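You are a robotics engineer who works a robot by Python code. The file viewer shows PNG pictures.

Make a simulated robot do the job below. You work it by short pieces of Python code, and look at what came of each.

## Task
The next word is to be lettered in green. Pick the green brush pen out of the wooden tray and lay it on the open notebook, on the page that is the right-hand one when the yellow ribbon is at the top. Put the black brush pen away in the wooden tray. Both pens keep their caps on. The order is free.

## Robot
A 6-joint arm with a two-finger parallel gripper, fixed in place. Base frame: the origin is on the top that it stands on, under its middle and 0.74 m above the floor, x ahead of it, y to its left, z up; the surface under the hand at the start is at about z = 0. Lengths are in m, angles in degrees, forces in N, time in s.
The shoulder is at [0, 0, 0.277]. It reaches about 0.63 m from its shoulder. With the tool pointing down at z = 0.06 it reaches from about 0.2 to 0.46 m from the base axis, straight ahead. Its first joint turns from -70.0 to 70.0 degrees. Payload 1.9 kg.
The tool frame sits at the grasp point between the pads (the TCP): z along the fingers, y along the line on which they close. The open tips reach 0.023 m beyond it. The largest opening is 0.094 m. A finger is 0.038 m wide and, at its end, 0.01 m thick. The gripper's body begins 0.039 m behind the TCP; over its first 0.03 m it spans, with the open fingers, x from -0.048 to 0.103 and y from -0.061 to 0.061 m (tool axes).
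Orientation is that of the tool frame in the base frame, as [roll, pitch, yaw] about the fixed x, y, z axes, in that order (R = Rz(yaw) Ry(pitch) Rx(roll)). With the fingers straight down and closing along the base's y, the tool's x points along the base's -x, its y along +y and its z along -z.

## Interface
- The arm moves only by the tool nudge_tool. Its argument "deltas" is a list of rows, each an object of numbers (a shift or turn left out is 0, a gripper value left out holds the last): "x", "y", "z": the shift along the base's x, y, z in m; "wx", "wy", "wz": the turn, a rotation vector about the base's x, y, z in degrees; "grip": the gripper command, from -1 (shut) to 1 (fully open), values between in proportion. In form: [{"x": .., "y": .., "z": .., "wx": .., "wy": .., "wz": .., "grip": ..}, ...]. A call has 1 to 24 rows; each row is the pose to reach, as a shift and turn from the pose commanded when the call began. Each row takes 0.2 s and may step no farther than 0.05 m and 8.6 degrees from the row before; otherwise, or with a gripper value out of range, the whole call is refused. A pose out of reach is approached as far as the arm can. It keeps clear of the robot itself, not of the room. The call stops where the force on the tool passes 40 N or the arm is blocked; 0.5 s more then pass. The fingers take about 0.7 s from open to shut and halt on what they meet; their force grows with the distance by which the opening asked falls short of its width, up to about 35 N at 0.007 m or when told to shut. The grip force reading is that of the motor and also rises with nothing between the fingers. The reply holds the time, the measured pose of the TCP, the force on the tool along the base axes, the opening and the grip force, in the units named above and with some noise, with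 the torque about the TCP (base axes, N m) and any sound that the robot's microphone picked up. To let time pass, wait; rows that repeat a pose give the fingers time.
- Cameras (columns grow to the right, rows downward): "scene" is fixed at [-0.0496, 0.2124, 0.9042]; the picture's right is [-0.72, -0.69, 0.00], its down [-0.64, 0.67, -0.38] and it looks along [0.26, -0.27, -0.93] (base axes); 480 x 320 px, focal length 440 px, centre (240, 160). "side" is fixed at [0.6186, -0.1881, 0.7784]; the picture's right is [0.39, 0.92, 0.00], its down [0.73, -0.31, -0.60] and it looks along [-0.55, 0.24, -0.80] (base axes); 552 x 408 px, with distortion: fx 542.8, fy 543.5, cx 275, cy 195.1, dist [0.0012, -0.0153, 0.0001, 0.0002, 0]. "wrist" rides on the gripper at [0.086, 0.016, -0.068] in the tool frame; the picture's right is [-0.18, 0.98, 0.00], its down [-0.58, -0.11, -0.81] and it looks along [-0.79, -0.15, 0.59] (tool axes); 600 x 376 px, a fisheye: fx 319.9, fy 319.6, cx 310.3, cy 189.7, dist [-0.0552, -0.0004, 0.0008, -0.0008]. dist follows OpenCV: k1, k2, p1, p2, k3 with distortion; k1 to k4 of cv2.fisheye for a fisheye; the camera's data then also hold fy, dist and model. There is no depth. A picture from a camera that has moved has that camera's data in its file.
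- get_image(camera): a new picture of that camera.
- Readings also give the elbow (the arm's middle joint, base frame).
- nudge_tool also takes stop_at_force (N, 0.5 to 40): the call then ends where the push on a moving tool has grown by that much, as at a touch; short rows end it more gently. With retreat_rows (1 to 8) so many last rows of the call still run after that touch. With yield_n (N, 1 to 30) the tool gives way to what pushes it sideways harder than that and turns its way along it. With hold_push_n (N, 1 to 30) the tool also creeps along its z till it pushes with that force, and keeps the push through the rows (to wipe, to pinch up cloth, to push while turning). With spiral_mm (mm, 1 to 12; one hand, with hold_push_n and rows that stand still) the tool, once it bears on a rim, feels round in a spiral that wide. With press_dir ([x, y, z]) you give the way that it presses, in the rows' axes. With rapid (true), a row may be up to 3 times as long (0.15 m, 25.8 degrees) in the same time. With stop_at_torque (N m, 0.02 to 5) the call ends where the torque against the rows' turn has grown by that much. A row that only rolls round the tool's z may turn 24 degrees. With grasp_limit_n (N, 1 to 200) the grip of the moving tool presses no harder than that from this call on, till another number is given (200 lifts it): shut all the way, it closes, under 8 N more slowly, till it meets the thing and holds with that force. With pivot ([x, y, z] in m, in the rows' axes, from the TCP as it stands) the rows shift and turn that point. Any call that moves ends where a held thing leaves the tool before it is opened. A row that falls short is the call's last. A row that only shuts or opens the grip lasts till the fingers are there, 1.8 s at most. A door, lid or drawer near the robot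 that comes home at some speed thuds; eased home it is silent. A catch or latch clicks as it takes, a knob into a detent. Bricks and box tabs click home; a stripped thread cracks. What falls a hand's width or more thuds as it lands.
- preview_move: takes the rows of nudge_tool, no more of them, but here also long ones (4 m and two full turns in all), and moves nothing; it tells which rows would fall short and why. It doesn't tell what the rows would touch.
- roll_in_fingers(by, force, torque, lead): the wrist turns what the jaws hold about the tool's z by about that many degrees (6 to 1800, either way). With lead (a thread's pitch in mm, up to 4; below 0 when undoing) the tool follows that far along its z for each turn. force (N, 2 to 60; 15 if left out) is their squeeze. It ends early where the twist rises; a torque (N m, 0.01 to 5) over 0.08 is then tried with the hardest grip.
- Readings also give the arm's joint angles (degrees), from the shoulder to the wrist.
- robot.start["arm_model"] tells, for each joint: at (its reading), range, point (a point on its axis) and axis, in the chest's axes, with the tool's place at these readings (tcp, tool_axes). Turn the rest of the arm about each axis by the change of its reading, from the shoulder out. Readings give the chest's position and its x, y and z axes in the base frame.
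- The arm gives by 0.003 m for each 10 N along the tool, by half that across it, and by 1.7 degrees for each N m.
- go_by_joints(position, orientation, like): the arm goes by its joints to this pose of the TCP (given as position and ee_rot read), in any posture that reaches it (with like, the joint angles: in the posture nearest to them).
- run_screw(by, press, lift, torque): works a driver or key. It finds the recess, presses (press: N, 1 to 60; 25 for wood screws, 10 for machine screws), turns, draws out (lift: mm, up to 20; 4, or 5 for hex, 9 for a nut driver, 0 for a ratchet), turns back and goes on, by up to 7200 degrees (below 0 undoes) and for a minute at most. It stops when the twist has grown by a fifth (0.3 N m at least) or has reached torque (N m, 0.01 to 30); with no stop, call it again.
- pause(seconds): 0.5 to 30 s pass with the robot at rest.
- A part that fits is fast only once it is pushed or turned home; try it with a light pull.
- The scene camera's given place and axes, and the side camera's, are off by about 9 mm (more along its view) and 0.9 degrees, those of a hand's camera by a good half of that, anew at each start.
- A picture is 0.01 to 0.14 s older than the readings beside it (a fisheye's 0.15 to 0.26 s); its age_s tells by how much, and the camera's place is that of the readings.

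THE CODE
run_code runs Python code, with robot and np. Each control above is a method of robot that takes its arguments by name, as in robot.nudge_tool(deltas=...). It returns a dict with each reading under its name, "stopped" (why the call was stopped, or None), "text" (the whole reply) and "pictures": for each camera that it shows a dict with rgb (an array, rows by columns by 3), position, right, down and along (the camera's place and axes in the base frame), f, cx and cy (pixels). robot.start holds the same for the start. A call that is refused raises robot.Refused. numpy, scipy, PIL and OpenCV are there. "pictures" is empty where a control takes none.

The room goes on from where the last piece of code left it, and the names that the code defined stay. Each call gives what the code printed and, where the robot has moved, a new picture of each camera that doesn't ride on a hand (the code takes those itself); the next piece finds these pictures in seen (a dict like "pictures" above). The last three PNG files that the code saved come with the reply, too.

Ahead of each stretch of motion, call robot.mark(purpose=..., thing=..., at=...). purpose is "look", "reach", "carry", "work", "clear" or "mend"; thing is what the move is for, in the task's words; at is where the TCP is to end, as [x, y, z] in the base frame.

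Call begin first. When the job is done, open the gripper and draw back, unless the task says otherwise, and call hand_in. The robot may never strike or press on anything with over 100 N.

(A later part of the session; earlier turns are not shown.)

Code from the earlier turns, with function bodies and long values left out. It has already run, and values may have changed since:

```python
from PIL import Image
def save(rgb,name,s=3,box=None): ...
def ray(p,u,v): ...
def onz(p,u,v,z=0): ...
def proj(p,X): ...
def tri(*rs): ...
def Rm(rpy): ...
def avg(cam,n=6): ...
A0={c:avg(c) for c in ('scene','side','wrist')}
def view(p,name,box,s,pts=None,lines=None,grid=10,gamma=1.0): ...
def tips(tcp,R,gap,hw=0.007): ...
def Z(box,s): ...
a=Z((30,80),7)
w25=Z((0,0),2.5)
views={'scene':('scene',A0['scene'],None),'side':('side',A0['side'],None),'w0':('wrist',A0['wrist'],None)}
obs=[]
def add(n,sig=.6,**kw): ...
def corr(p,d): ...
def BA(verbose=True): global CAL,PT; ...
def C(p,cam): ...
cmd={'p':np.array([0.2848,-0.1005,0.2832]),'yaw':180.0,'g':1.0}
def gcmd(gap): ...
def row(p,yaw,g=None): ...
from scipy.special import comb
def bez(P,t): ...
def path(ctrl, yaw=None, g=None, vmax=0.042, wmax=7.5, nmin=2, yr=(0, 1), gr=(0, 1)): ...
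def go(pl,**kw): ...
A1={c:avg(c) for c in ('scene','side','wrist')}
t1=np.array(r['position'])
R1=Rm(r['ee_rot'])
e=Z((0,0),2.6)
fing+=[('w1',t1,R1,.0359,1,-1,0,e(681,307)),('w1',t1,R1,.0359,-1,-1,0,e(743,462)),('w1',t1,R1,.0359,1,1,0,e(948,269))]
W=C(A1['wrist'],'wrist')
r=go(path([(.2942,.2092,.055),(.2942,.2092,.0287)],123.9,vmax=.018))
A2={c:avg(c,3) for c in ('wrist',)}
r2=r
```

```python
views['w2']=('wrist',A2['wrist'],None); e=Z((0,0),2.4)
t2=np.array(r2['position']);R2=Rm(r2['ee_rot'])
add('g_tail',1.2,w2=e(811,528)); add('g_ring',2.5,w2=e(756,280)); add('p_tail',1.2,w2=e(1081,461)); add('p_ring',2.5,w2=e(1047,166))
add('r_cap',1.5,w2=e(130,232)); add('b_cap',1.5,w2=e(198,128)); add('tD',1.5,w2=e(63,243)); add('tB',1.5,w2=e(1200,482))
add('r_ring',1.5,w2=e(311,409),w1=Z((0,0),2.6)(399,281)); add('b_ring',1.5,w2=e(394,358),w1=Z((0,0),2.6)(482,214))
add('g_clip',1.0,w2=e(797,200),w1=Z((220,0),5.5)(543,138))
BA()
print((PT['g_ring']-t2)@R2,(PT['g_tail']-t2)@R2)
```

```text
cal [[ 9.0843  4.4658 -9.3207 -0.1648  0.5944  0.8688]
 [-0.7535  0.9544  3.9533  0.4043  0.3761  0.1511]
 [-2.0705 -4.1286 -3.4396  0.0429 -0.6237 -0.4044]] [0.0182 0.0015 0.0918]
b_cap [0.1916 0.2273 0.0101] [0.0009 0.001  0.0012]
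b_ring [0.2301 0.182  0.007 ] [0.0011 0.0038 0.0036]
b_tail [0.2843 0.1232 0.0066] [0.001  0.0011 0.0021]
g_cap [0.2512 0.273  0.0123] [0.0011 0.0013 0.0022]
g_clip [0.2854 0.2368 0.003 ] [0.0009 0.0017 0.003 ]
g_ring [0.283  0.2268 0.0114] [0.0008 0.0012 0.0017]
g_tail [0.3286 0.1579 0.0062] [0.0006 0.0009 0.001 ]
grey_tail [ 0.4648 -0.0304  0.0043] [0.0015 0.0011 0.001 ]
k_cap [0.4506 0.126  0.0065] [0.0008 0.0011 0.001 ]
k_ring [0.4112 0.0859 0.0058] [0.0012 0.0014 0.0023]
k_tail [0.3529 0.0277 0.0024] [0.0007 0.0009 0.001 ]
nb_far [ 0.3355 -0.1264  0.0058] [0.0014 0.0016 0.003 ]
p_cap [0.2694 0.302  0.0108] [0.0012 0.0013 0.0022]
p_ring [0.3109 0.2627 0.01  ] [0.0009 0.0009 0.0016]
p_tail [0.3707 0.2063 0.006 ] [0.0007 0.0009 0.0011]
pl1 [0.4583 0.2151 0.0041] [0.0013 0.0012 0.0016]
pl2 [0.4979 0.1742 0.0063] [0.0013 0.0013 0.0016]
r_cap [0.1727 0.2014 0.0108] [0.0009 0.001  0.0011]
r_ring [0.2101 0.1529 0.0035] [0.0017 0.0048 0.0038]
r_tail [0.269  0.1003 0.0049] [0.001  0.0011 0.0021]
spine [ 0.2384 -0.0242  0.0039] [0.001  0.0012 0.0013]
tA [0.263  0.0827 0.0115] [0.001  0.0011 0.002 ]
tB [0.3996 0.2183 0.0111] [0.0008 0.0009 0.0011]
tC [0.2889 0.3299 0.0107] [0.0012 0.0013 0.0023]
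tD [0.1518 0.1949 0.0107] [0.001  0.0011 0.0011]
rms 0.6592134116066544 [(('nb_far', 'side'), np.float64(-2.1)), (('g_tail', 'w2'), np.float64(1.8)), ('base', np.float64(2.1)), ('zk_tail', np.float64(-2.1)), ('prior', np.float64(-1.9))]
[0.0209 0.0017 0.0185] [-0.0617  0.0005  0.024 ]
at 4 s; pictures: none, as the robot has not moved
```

```python
p=cmd['p']+np.array([0,0,-.002])
r=go(([row(p,cmd['yaw'],gcmd(.026)),row(p,cmd['yaw'],-1)],p,cmd['yaw'],-1),grasp_limit_n=15)
A3={c:avg(c,3) for c in ('wrist',)}; r3=r
view(A3['wrist'],'a.png',(0,0,600,376),2.4,grid=20,gamma=.8)
```

```text
2 rows
time_s: 6.5
position: [0.2935, 0.2097, 0.0274]
ee_rot: [-180.0, 0.2, 123.7]
force: [0.6, 0.1, 0.3]
moment: [0.04, -0.01, 0.01]
finger_gap: 0.0118
grip_force: 13.0
joint angles: [-35.6, 65.5, 0.0, 86.7, -8.7, 32.3, 84.1]
elbow: [0.1985, 0.1428, 0.3639]
joints allow a turn about the tool's z of: [90.0, -250.0]
chest position: [0.0001, -0.0005, 0.2771]
chest axes: [[1.0, 0.0, 0.0], [0.0, 1.0, 0.0], [0.0, 0.0, 1.0]]
at 7 s; pictures: scene, side, a.png
```

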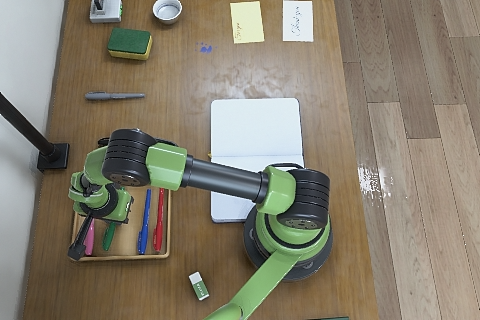

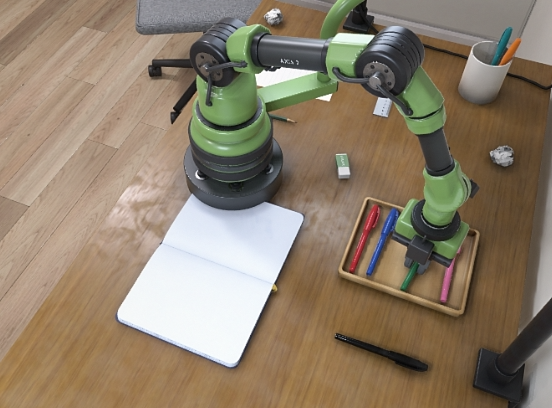

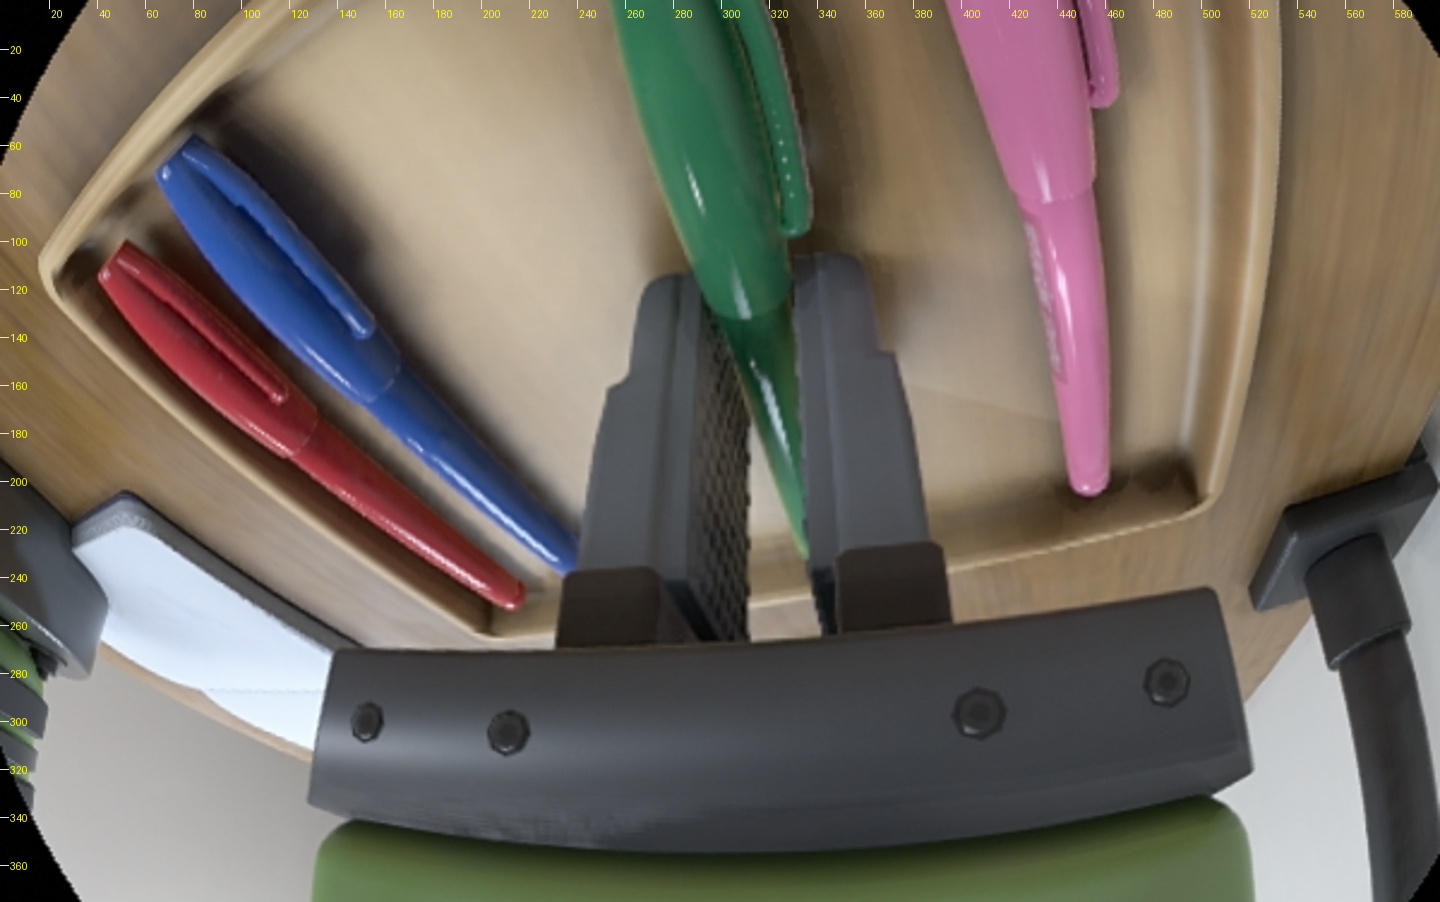

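```python
view(A1['side'],'b.png',(105,180,315,378),6.5,gamma=1.4)
SC=C(A1['scene'],'scene'); S=C(A1['side'],'side'); c8=Z((195,85),8)
for z in (.005,.009):
    pg=np.array([onz(SC,*c8(*q),z) for q in((127,121),(826,100),(856,554),(127,576))]); print(pg,pg.mean(0))
up=pg[3]-pg[2]; print(np.degrees(np.arctan2(up[1],up[0])))
```

```text
[[ 0.3404 -0.1259  0.005 ]
 [ 0.194  -0.2713  0.005 ]
 [ 0.0944 -0.1653  0.005 ]
 [ 0.2393 -0.0219  0.005 ]] [ 0.217  -0.1461  0.005 ]
[[ 0.3386 -0.1244  0.009 ]
 [ 0.1929 -0.2692  0.009 ]
 [ 0.0937 -0.1636  0.009 ]
 [ 0.238  -0.0209  0.009 ]] [ 0.2158 -0.1445  0.009 ]
44.68490271982766
at 7 s; pictures: b.png
```

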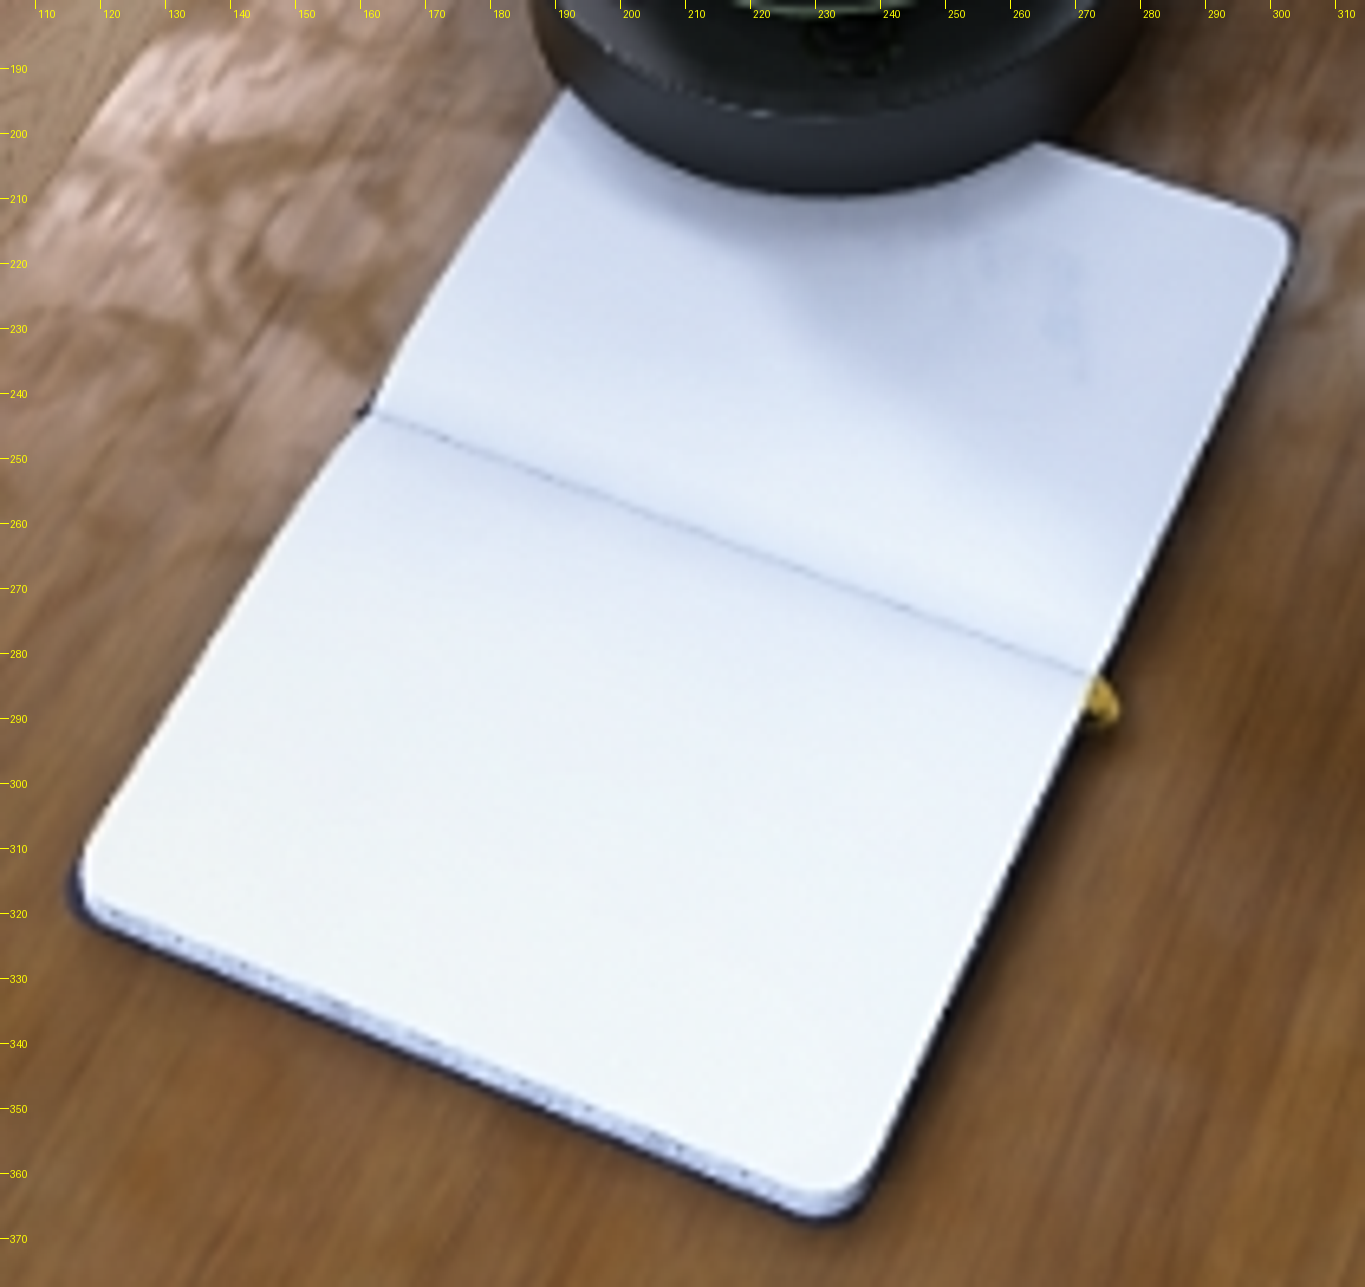

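```python
T=np.array([.2136,-.1524])
robot.mark(purpose='carry',thing='green brush pen',at=[*T,.032])
p0=cmd['p']
pl=path([(p0[0],p0[1],.12),(p0[0],p0[1],.14),(.30,0.0,.10),(*T,.13),(*T,.10),(*T,.045)],44.7,yr=(.17,.9),vmax=.04)
print(np.array([[q['x'],q['y'],q['z'],q['wz']] for q in pl[0]])+np.r_[p0,cmd['yaw']])
r=go(pl)
A4={c:avg(c,3) for c in ('wrist','side')}; r4=r
view(A4['wrist'],'a.png',(0,0,600,376),2.4,grid=20,gamma=.8)
```

```text
[[  0.2942   0.2092   0.0298 123.9   ]
 [  0.2942   0.2091   0.0392 123.9   ]
 [  0.2942   0.2085   0.0549 123.9   ]
 [  0.2942   0.2043   0.0763 123.5433]
 [  0.2934   0.1872   0.0981 121.3635]
 [  0.291    0.1583   0.1095 117.2022]
 [  0.2875   0.1276   0.1143 111.0592]
 [  0.283    0.0967   0.1164 103.8288]
 [  0.2777   0.0658   0.117   96.5959]
 [  0.2717   0.0351   0.1167  89.363 ]
 [  0.2649   0.0045   0.1157  82.1301]
 [  0.2573  -0.0259   0.1142  74.8973]
 [  0.2489  -0.056    0.1118  67.6644]
 [  0.2397  -0.0857   0.1081  60.4315]
 [  0.2296  -0.1146   0.1018  53.6172]
 [  0.2201  -0.1384   0.0903  48.6632]
 [  0.2148  -0.15     0.0729  45.6908]
 [  0.2137  -0.1522   0.0575  44.7   ]
 [  0.2136  -0.1524   0.0481  44.7   ]
 [  0.2136  -0.1524   0.045   44.7   ]]
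STOPPED stopped in row 12: the held thing left the tool; the commanded pose is now the measured one
20 rows
time_s: 9.2
position: [0.2745, 0.0565, 0.1147]
ee_rot: [-179.8, -0.3, 94.5]
force: [-0.1, 0.2, -0.5]
moment: [-0.02, 0.03, 0.01]
finger_gap: 0.0
grip_force: 0.1
joint angles: [-11.6, 39.3, 0.0, 118.8, -5.6, 25.4, 89.8]
elbow: [0.1799, 0.035, 0.4603]
joints allow a turn about the tool's z of: [80.0, -260.0]
chest position: [0.0001, -0.0005, 0.2771]
chest axes: [[1.0, -0.0001, 0.0], [0.0001, 1.0, 0.0], [0.0, 0.0, 1.0]]
stopped in row 12: the held thing left the tool; the commanded pose is now the measured one
at 9 s; pictures: scene, side, a.png
```

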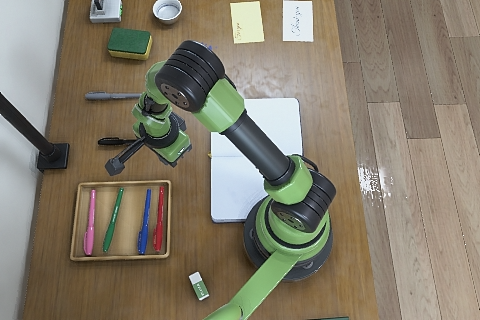

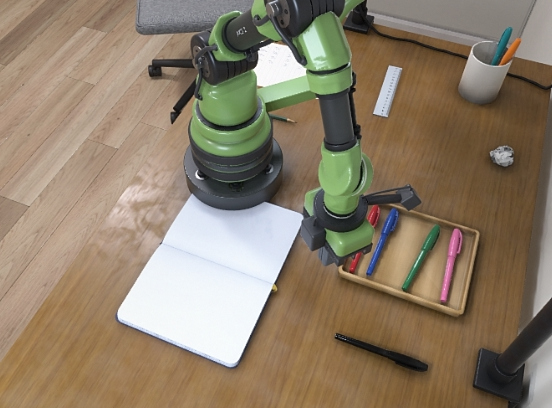

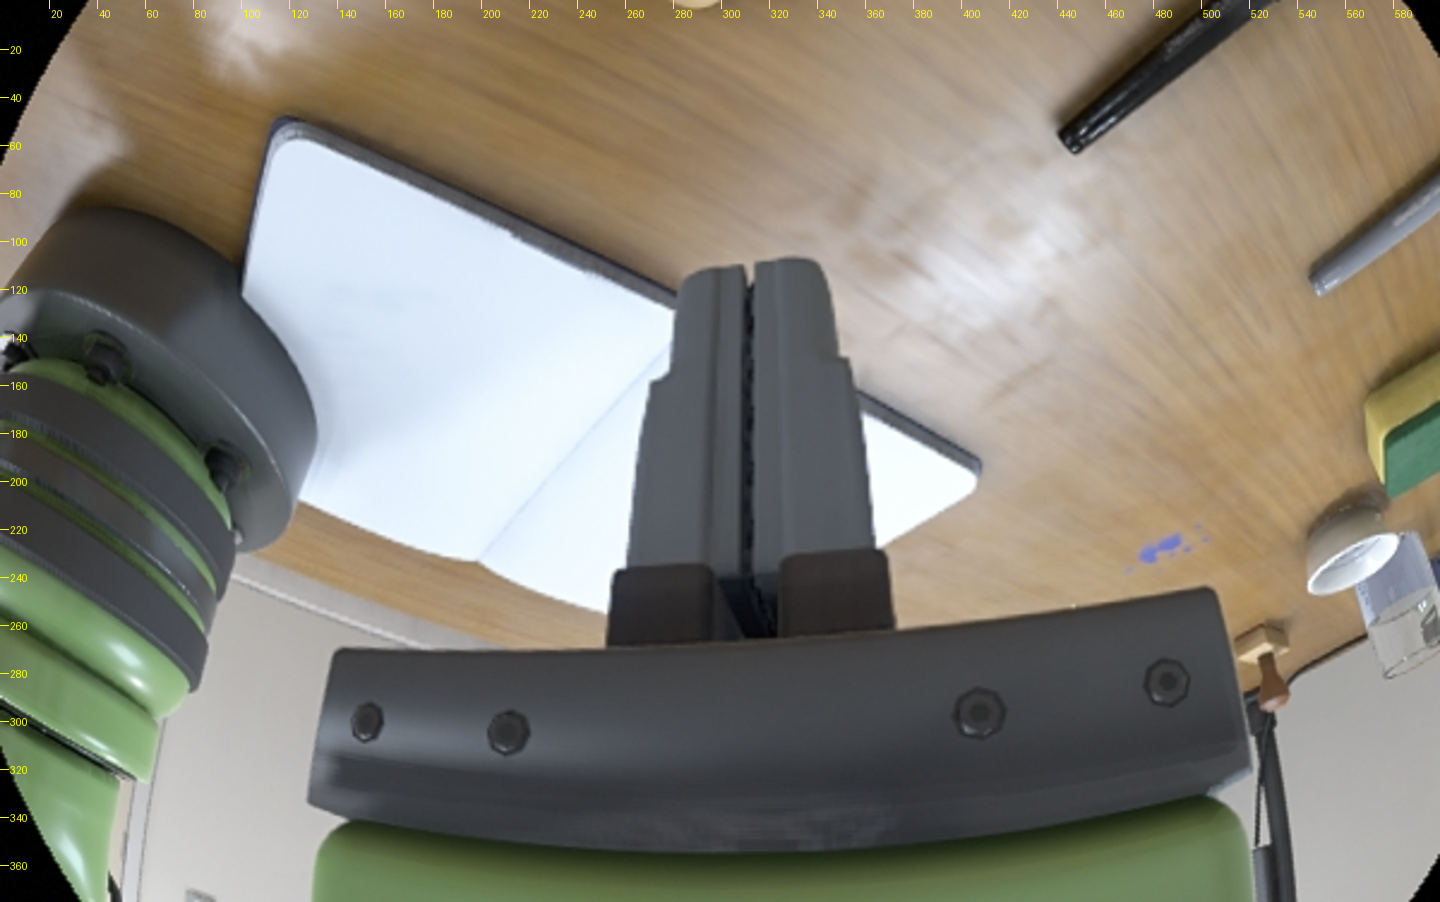

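```python
cmd['yaw']=r4['ee_rot'][2]
A4['scene']=avg('scene'); A4['side']=avg('side'); A4['wrist']=avg('wrist')
def side_by(ims,name):
    Wd=sum(i.width for i in ims);H=max(i.height for i in ims);o=Image.new('RGB',(Wd,H));x=0
    for i in ims:o.paste(i,(x,0));x+=i.width
    o.save(name)
side_by([view(A[ 'side'],None,(385,205,485,320),8,gamma=.8) for A in (A0,A4)],'a.png')
side_by([view(A[ 'scene'],None,(68,175,148,265),9,gamma=.8) for A in (A0,A4)],'b.png')
side_by([view(A[ 'wrist'],None,(250,60,380,240),5,gamma=.6) for A in (A3,A4)],'c.png')
```

```text
at 9 s; pictures: a.png, b.png, c.png
```

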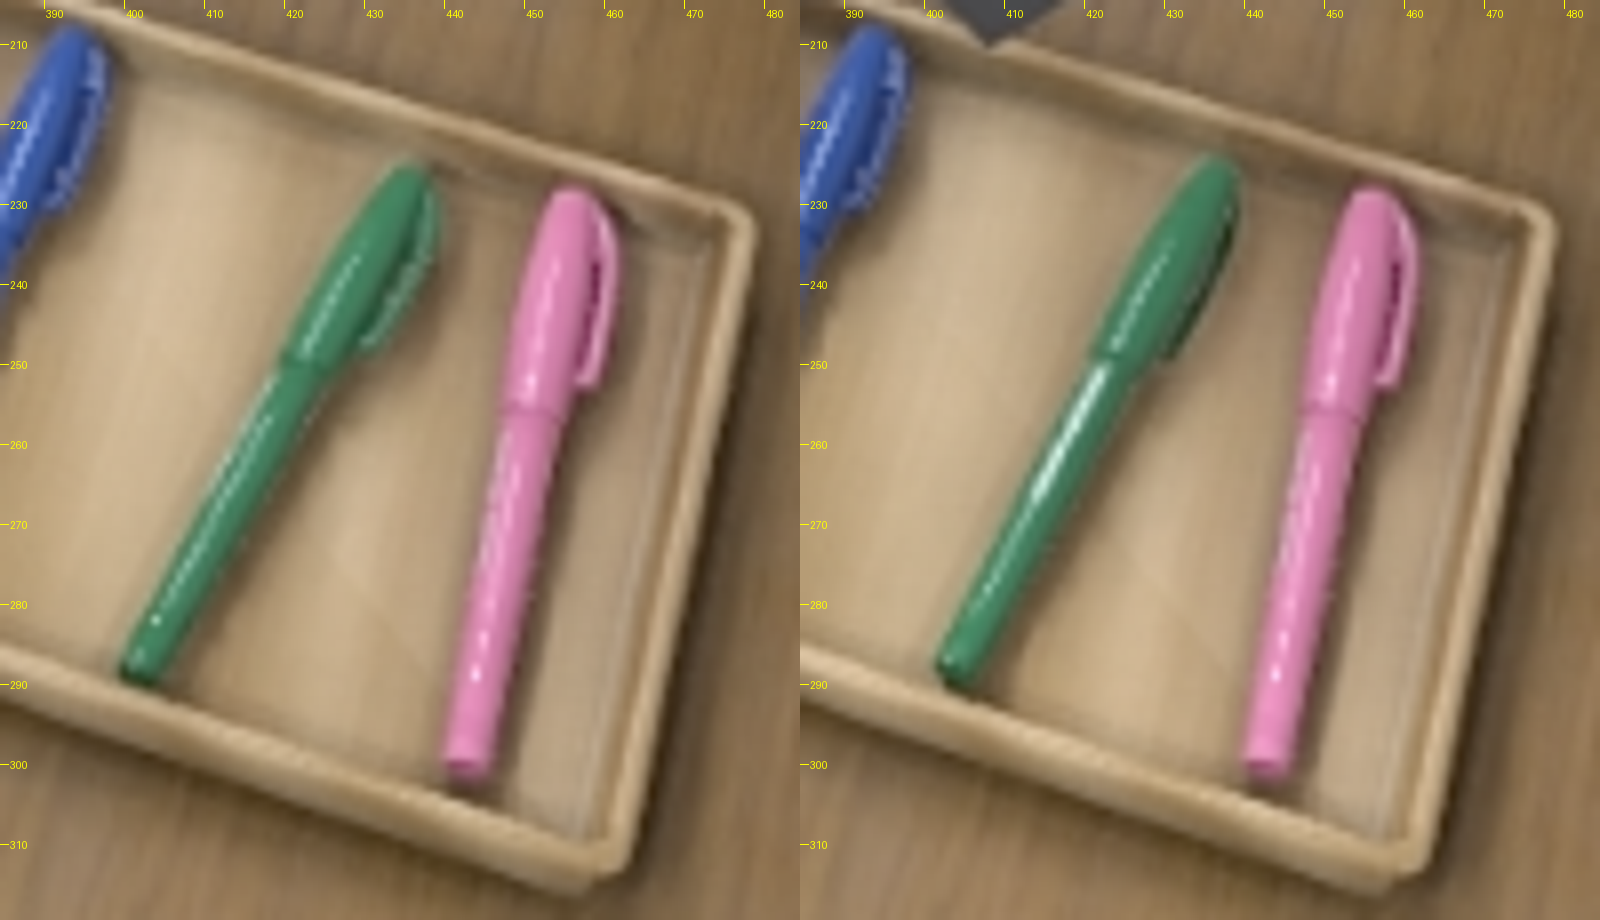

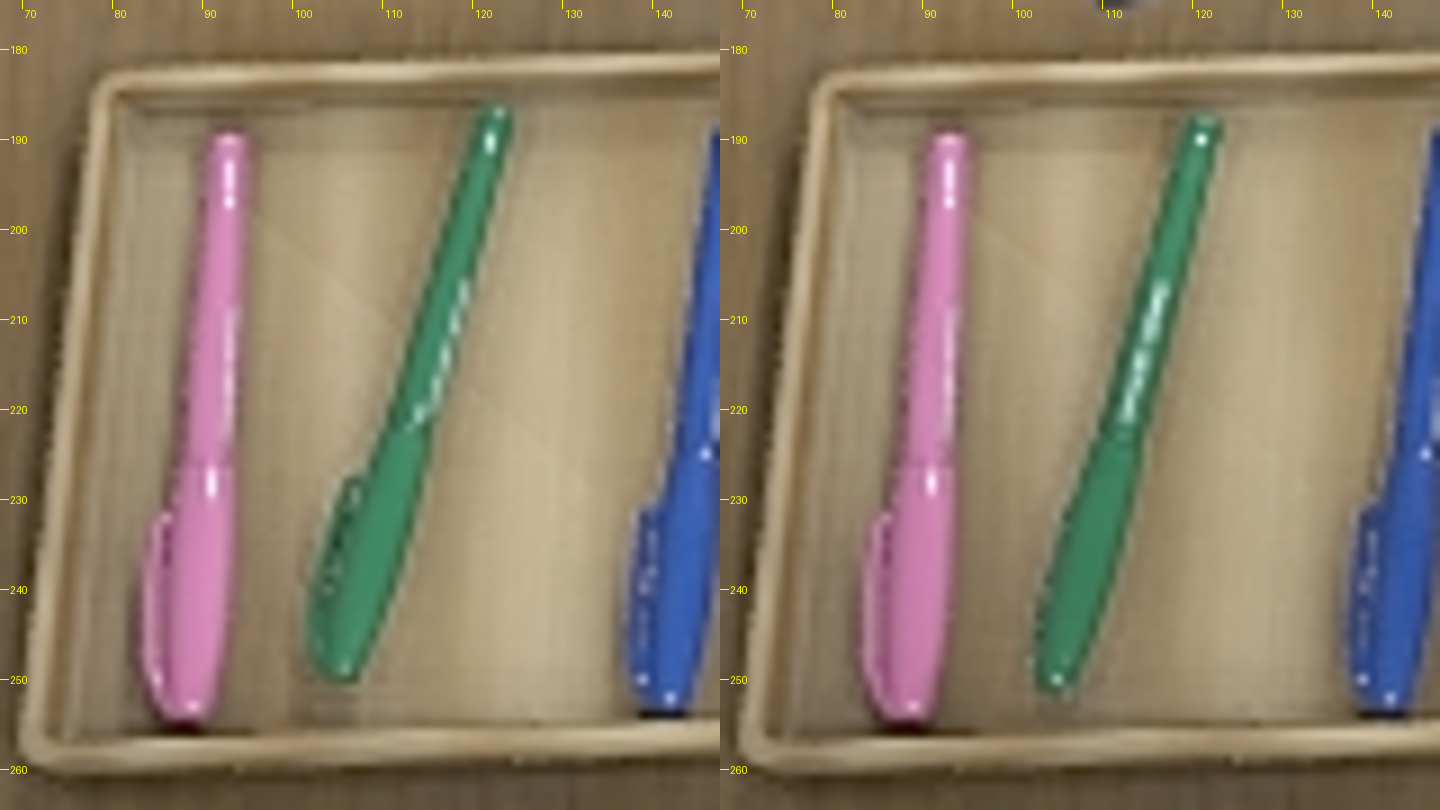

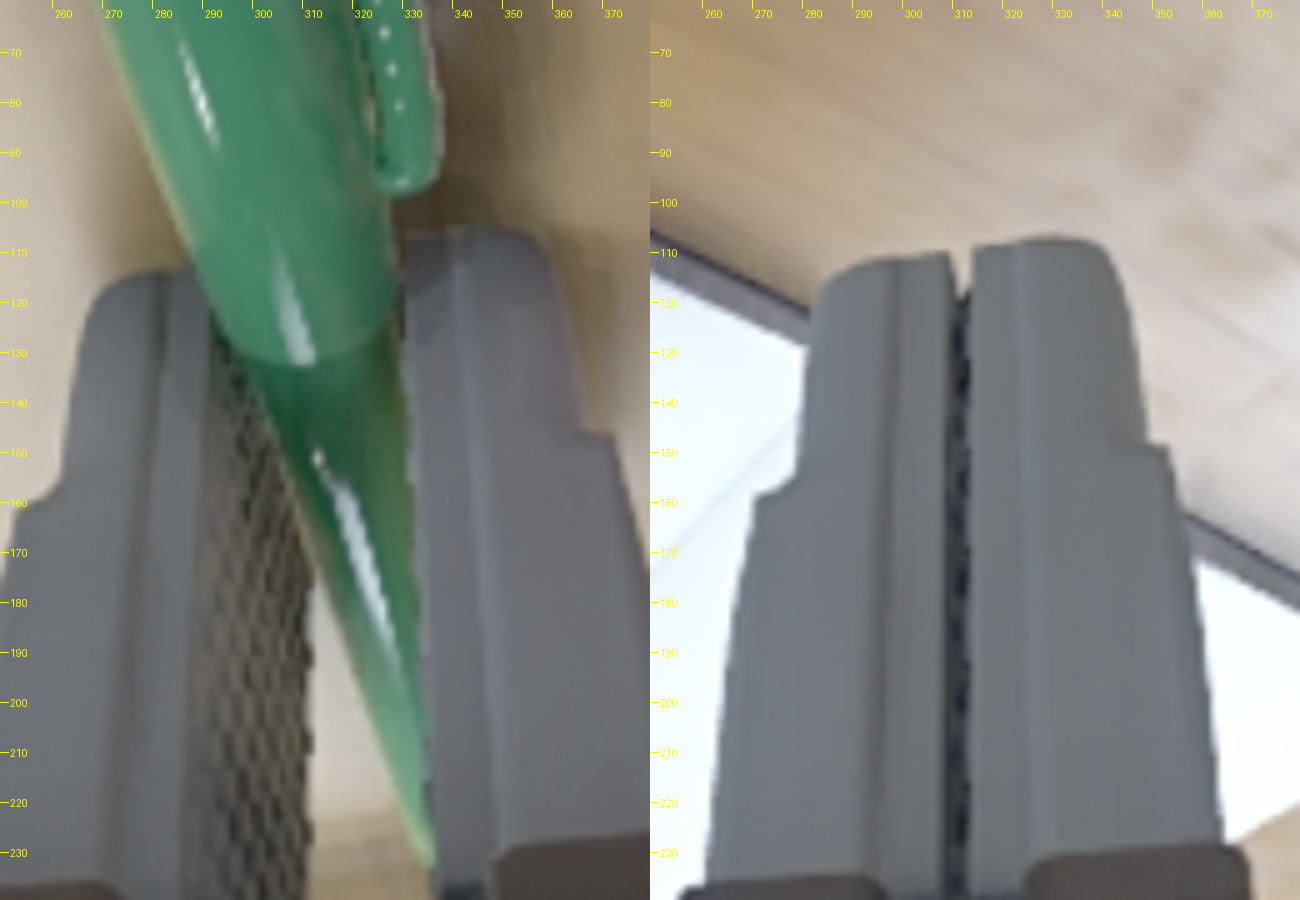

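```python
side_by([view(A[ 'wrist'],None,(240,0,400,250),5,gamma=.7) for A in (A2,A3)],'a.png')
view(A4['wrist'],'b.png',(80,0,600,260),3,grid=20,gamma=.9)
view(A1['scene'],'c.png',(80,0,330,110),6,gamma=.9)
```

```text
at 9 s; pictures: a.png, b.png, c.png
```

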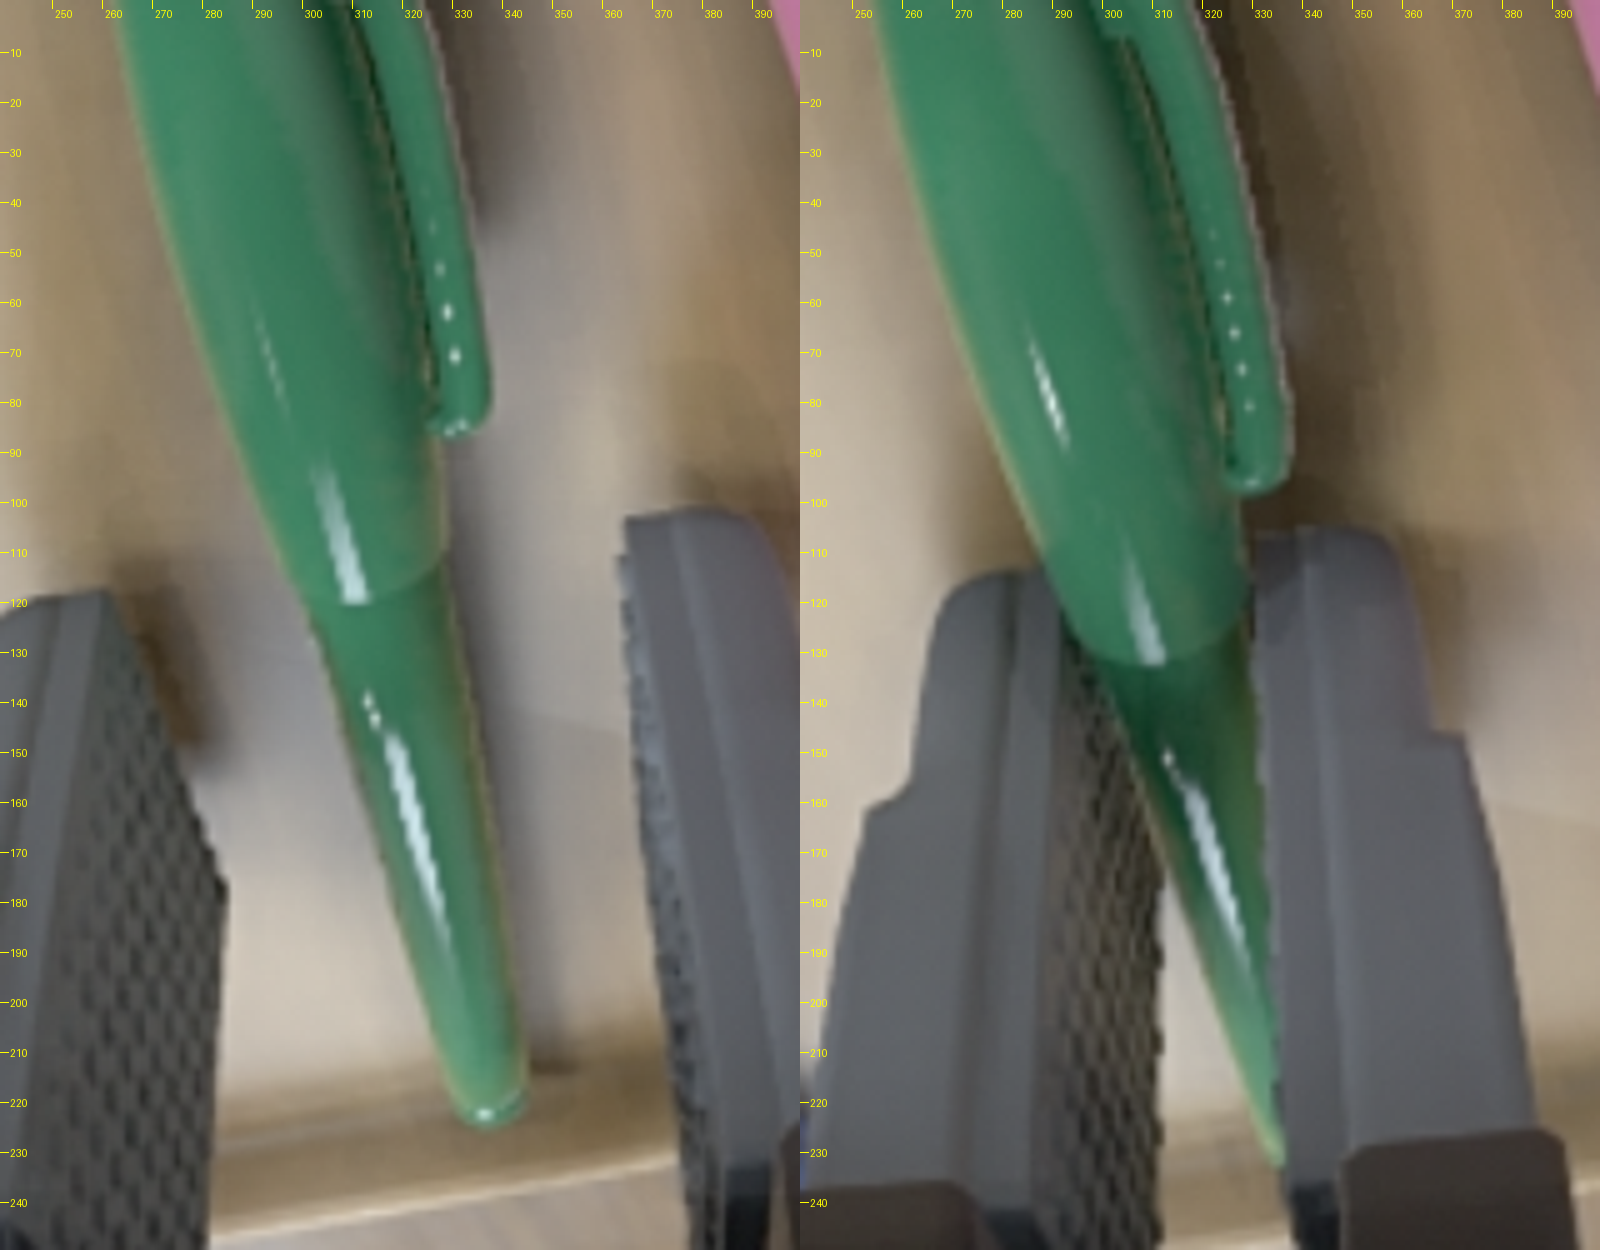

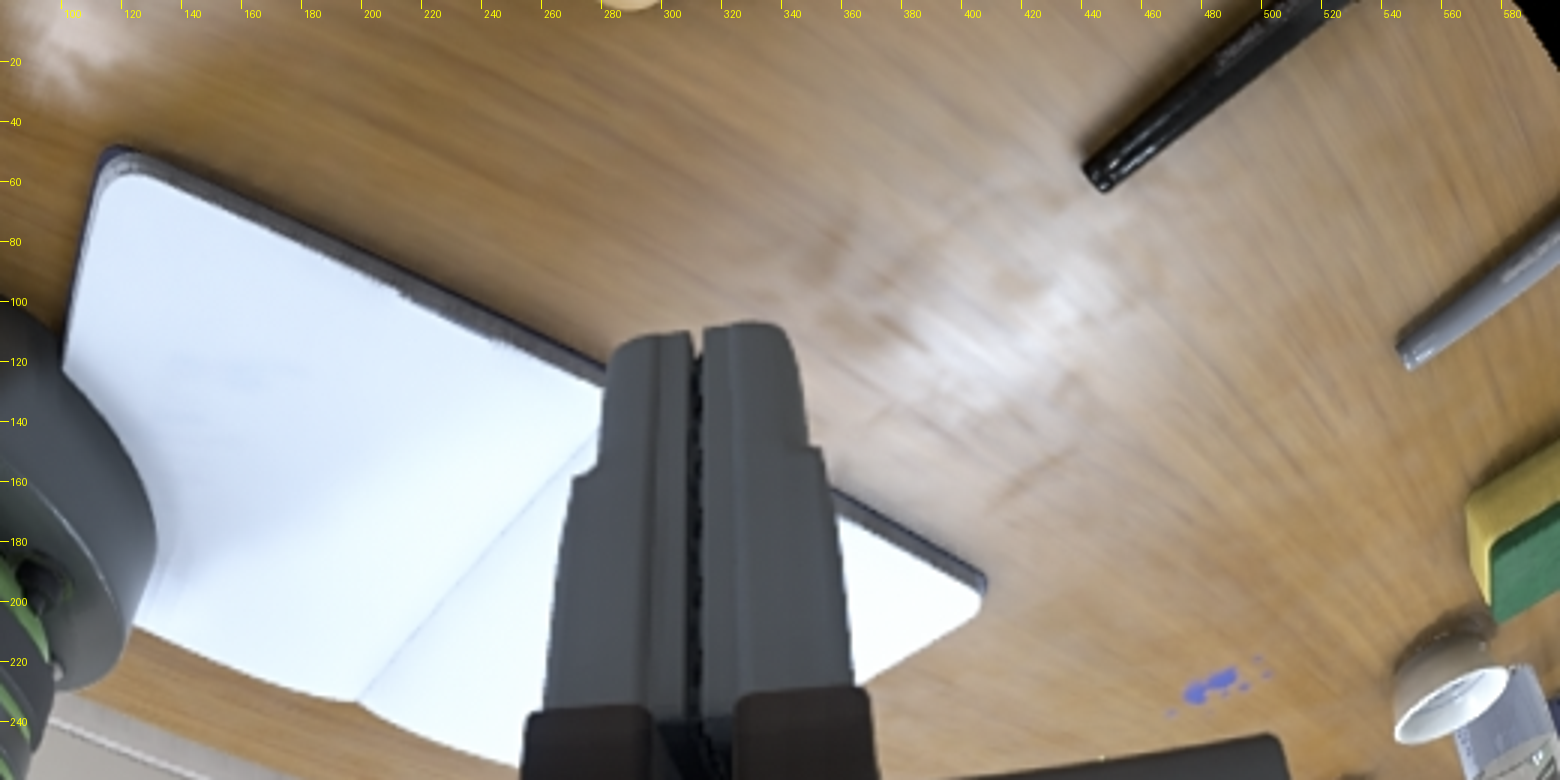

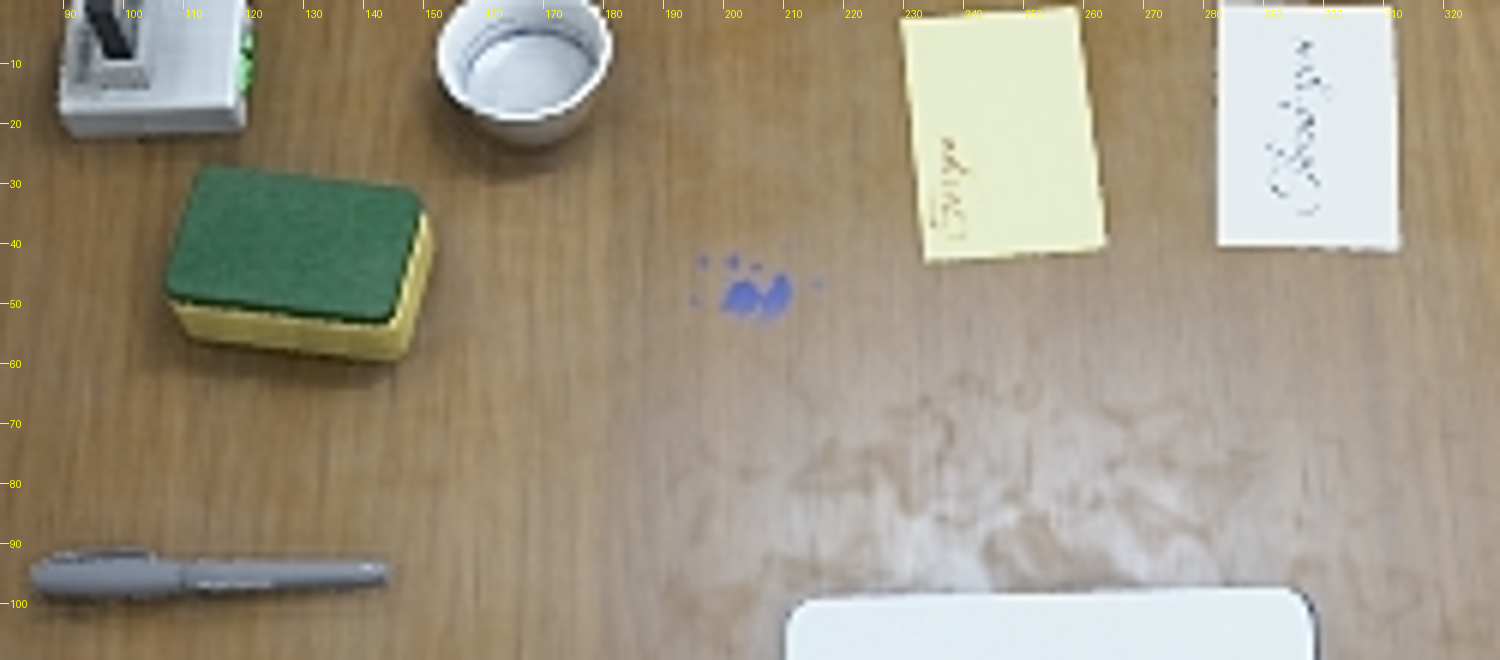

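```python
views['w4']=('wrist',A4['wrist'],None); views['w3']=('wrist',A3['wrist'],None)
f4=Z((80,0),3); s6=Z((80,0),6); e=Z((0,0),2.4); w35=Z((110,60),3.5); b65=Z((105,180),6.5)
add('k_tail',1.0,w4=f4(1095,180)); add('grey_tail',1.0,w4=f4(1405,358)); add('nb_far',1.5,w4=f4(979,598))
add('spine2',1.0,w4=f4(357,701),scene=c8(856,554),side=b65(373,411),w1=Z((0,0),2.6)(232,656),w2=e(201,678))
add('nb_near',1.5,w4=f4(118,177),side=b65(1283,229),scene=a(1277,962))
add('ink1',.7,w4=f4(1170,714),scene=s6(817,286),w0=w35(435,152))
add('ink2',.7,w4=f4(1259,660),scene=s6(694,301),w0=w35(552,192))
add('ink3',.7,w4=f4(1267,674),scene=s6(704,262),w0=w35(522,218))
add('y1',.7,scene=s6(925,263),w0=w35(327,126)); add('y2',.7,scene=s6(1107,246),w0=w35(162,64)); add('y3',.7,scene=s6(1077,8),w0=w35(113,263))
add('wc1',.7,scene=s6(1218,245),w0=w25(322,168)); add('wc2',.7,scene=s6(1400,249),w0=w25(224,123))
add('r_cap',1.5,w3=e(114,259)); add('b_cap',1.5,w3=e(176,154)); add('p_tail',1.2,w3=e(1090,485)); add('r_tail',1.5,w3=e(513,598)); add('tB',1.5,w3=e(1210,503)); add('tA',1.5,w3=e(484,634)); add('tD',1.5,w3=e(50,270))
s8=Z((385,205),8); s9=Z((68,175),9)
add('g2_tail',scene=s9(1203-720,118),side=s8(955-800,673)); add('g2_cap',scene=s9(1054-720,693),side=s8(1218-800,157)); add('g2_ring',1.0,scene=s9(1119-720,447),side=s8(1113-800,360))
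t4=np.array(r4['position']);R4=Rm(r4['ee_rot'])
zprior={}
obs=[o for o in obs if o[0]!='g_clip']
BA()
t3_=np.array(r3['position']);R3=Rm(r3['ee_rot'])
print((PT['g_ring']-t3_)@R3,(PT['g_tail']-t3_)@R3)
```

```text
cal [[15.8297  8.5718 -0.9142  0.4107  0.1912  0.2246]
 [ 6.2932 -8.7446  3.7906 -0.5887 -0.32    0.2128]
 [-1.4592 -5.7541  5.0481 -0.1609 -0.6186 -0.9988]] [ 0.0173 -0.0005  0.0884]
b_cap [0.1935 0.2208 0.0062] [0.0009 0.001  0.0013]
b_ring [0.2328 0.1748 0.0006] [0.0011 0.0038 0.0036]
b_tail [0.2869 0.1184 0.0029] [0.001  0.0011 0.0021]
g2_cap [0.2506 0.2708 0.0048] [0.0011 0.0013 0.0022]
g2_ring [0.284  0.2238 0.0036] [0.0015 0.0017 0.0033]
g2_tail [0.332  0.1575 0.0019] [0.0009 0.0011 0.0021]
g_cap [0.2527 0.2679 0.0058] [0.0011 0.0013 0.0022]
g_ring [0.2853 0.2217 0.0064] [0.0008 0.0012 0.0017]
g_tail [0.3312 0.1533 0.0014] [0.0006 0.0009 0.0011]
grey_tail [ 0.4892 -0.0296 -0.0235] [0.002  0.0011 0.0021]
ink1 [ 0.4595 -0.2565 -0.0204] [0.0021 0.0021 0.0025]
ink2 [ 0.4937 -0.2143 -0.0226] [0.0022 0.0019 0.0023]
ink3 [ 0.5071 -0.2324 -0.0245] [0.0023 0.002  0.0024]
k_cap [0.4532 0.1228 0.0018] [0.0008 0.001  0.0015]
k_ring [0.414  0.0822 0.0026] [0.0012 0.0014 0.0024]
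k_tail [ 0.3569  0.0247 -0.0031] [0.0006 0.0009 0.0013]
nb_far [ 0.344  -0.1299 -0.0045] [0.0017 0.0017 0.0031]
nb_near [0.139  0.072  0.0071] [0.0024 0.0015 0.003 ]
p_cap [0.2707 0.2971 0.0039] [0.0011 0.0013 0.0023]
p_ring [0.313  0.2575 0.0043] [0.0009 0.0009 0.0016]
p_tail [0.3726 0.2015 0.0017] [0.0007 0.0008 0.0012]
pl1 [ 0.4602  0.2116 -0.0015] [0.0012 0.0012 0.0017]
pl2 [0.5    0.1713 0.0009] [0.0012 0.0012 0.0017]
r_cap [0.1753 0.195  0.0068] [0.0009 0.001  0.0012]
r_ring [ 0.2128  0.1456 -0.0025] [0.0017 0.0048 0.0038]
r_tail [0.2711 0.0948 0.0042] [0.001  0.0011 0.0014]
spine [ 0.2421 -0.0293  0.0009] [0.0011 0.0013 0.0015]
spine2 [ 0.1009 -0.1713  0.003 ] [0.0016 0.0018 0.0017]
tA [0.2653 0.0775 0.0102] [0.0009 0.0011 0.0013]
tB [0.4014 0.214  0.0064] [0.0008 0.0008 0.0012]
tC [0.29   0.3253 0.0034] [0.0011 0.0013 0.0023]
tD [0.1546 0.1883 0.0068] [0.0009 0.001  0.0011]
wc1 [ 0.3351 -0.3732  0.0038] [0.0056 0.0102 0.0127]
wc2 [ 0.2813 -0.4278 -0.0019] [0.0031 0.0077 0.0083]
y1 [ 0.4195 -0.2857  0.0002] [0.0148 0.0138 0.024 ]
y2 [ 0.3729 -0.3473 -0.0063] [0.0101 0.0144 0.0201]
y3 [ 0.4652 -0.4293 -0.0006] [0.0075 0.0093 0.0102]
rms 1.7592692176242888 [(('tD', 'side'), np.float64(-1.8)), (('grey_tail', 'scene'), np.float64(-6.7)), (('spine', 'scene'), np.float64(2.2)), (('nb_far', 'side'), np.float64(4.3)), (('g_tail', 'w2'), np.float64(2.6)), (('p_tail', 'w2'), np.float64(3.7)), (('r_cap', 'w2'), np.float64(-1.9)), (('r_cap', 'w2'), np.float64(2.1)), (('b_cap', 'w2'), np.float64(-3.3)), (('tB', 'w2'), np.float64(2.2)), (('k_tail', 'w4'), np.float64(15.8)), (('grey_tail', 'w4'), np.float64(-3.3)), (('nb_far', 'w4'), np.float64(-2.3)), (('spine2', 'w4'), np.float64(-3.3)), (('ink1', 'w4'), np.float64(-8.2)), (('ink2', 'w4'), np.float64(-8.7)), (('ink2', 'scene'),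 np.float64(-2.2)), (('ink3', 'w4'), np.float64(-8.5)), (('ink3', 'scene'), np.float64(-2.5)), (('r_cap', 'w3'), np.float64(2.1)), (('r_cap', 'w3'), np.float64(-3.0)), (('b_cap', 'w3'), np.float64(2.0)), (('b_cap', 'w3'), np.float64(-3.3)), (('p_tail', 'w3'), np.float64(-3.7)), (('r_tail', 'w3'), np.float64(1.9)), (('tB', 'w3'), np.float64(-3.1)), (('tD', 'w3'), np.float64(2.6)), (('tD', 'w3'), np.float64(-3.5)), (('fing', 'w0'), np.float64(1.9)), (('fing', 'w0'), np.float64(1.9)), (('fing', 'side'), np.float64(1.8)), (('fing', 'w1'), np.float64(-2.1)), ('base', np.float64(-2.6)), ('base', np.float64(-2.1)), ('base', np.float64(2.9)), ('base', np.float64(3.2)), ('base', np.float64(5.4)), ('prior', np.float64(2.6)), ('prior', np.float64(-1.9)), ('prior', np.float64(-3.0))]
[ 0.0146 -0.0001  0.0209] [-0.0677  0.0001  0.0262]
at 9 s; pictures: none, as the robot has not moved
```

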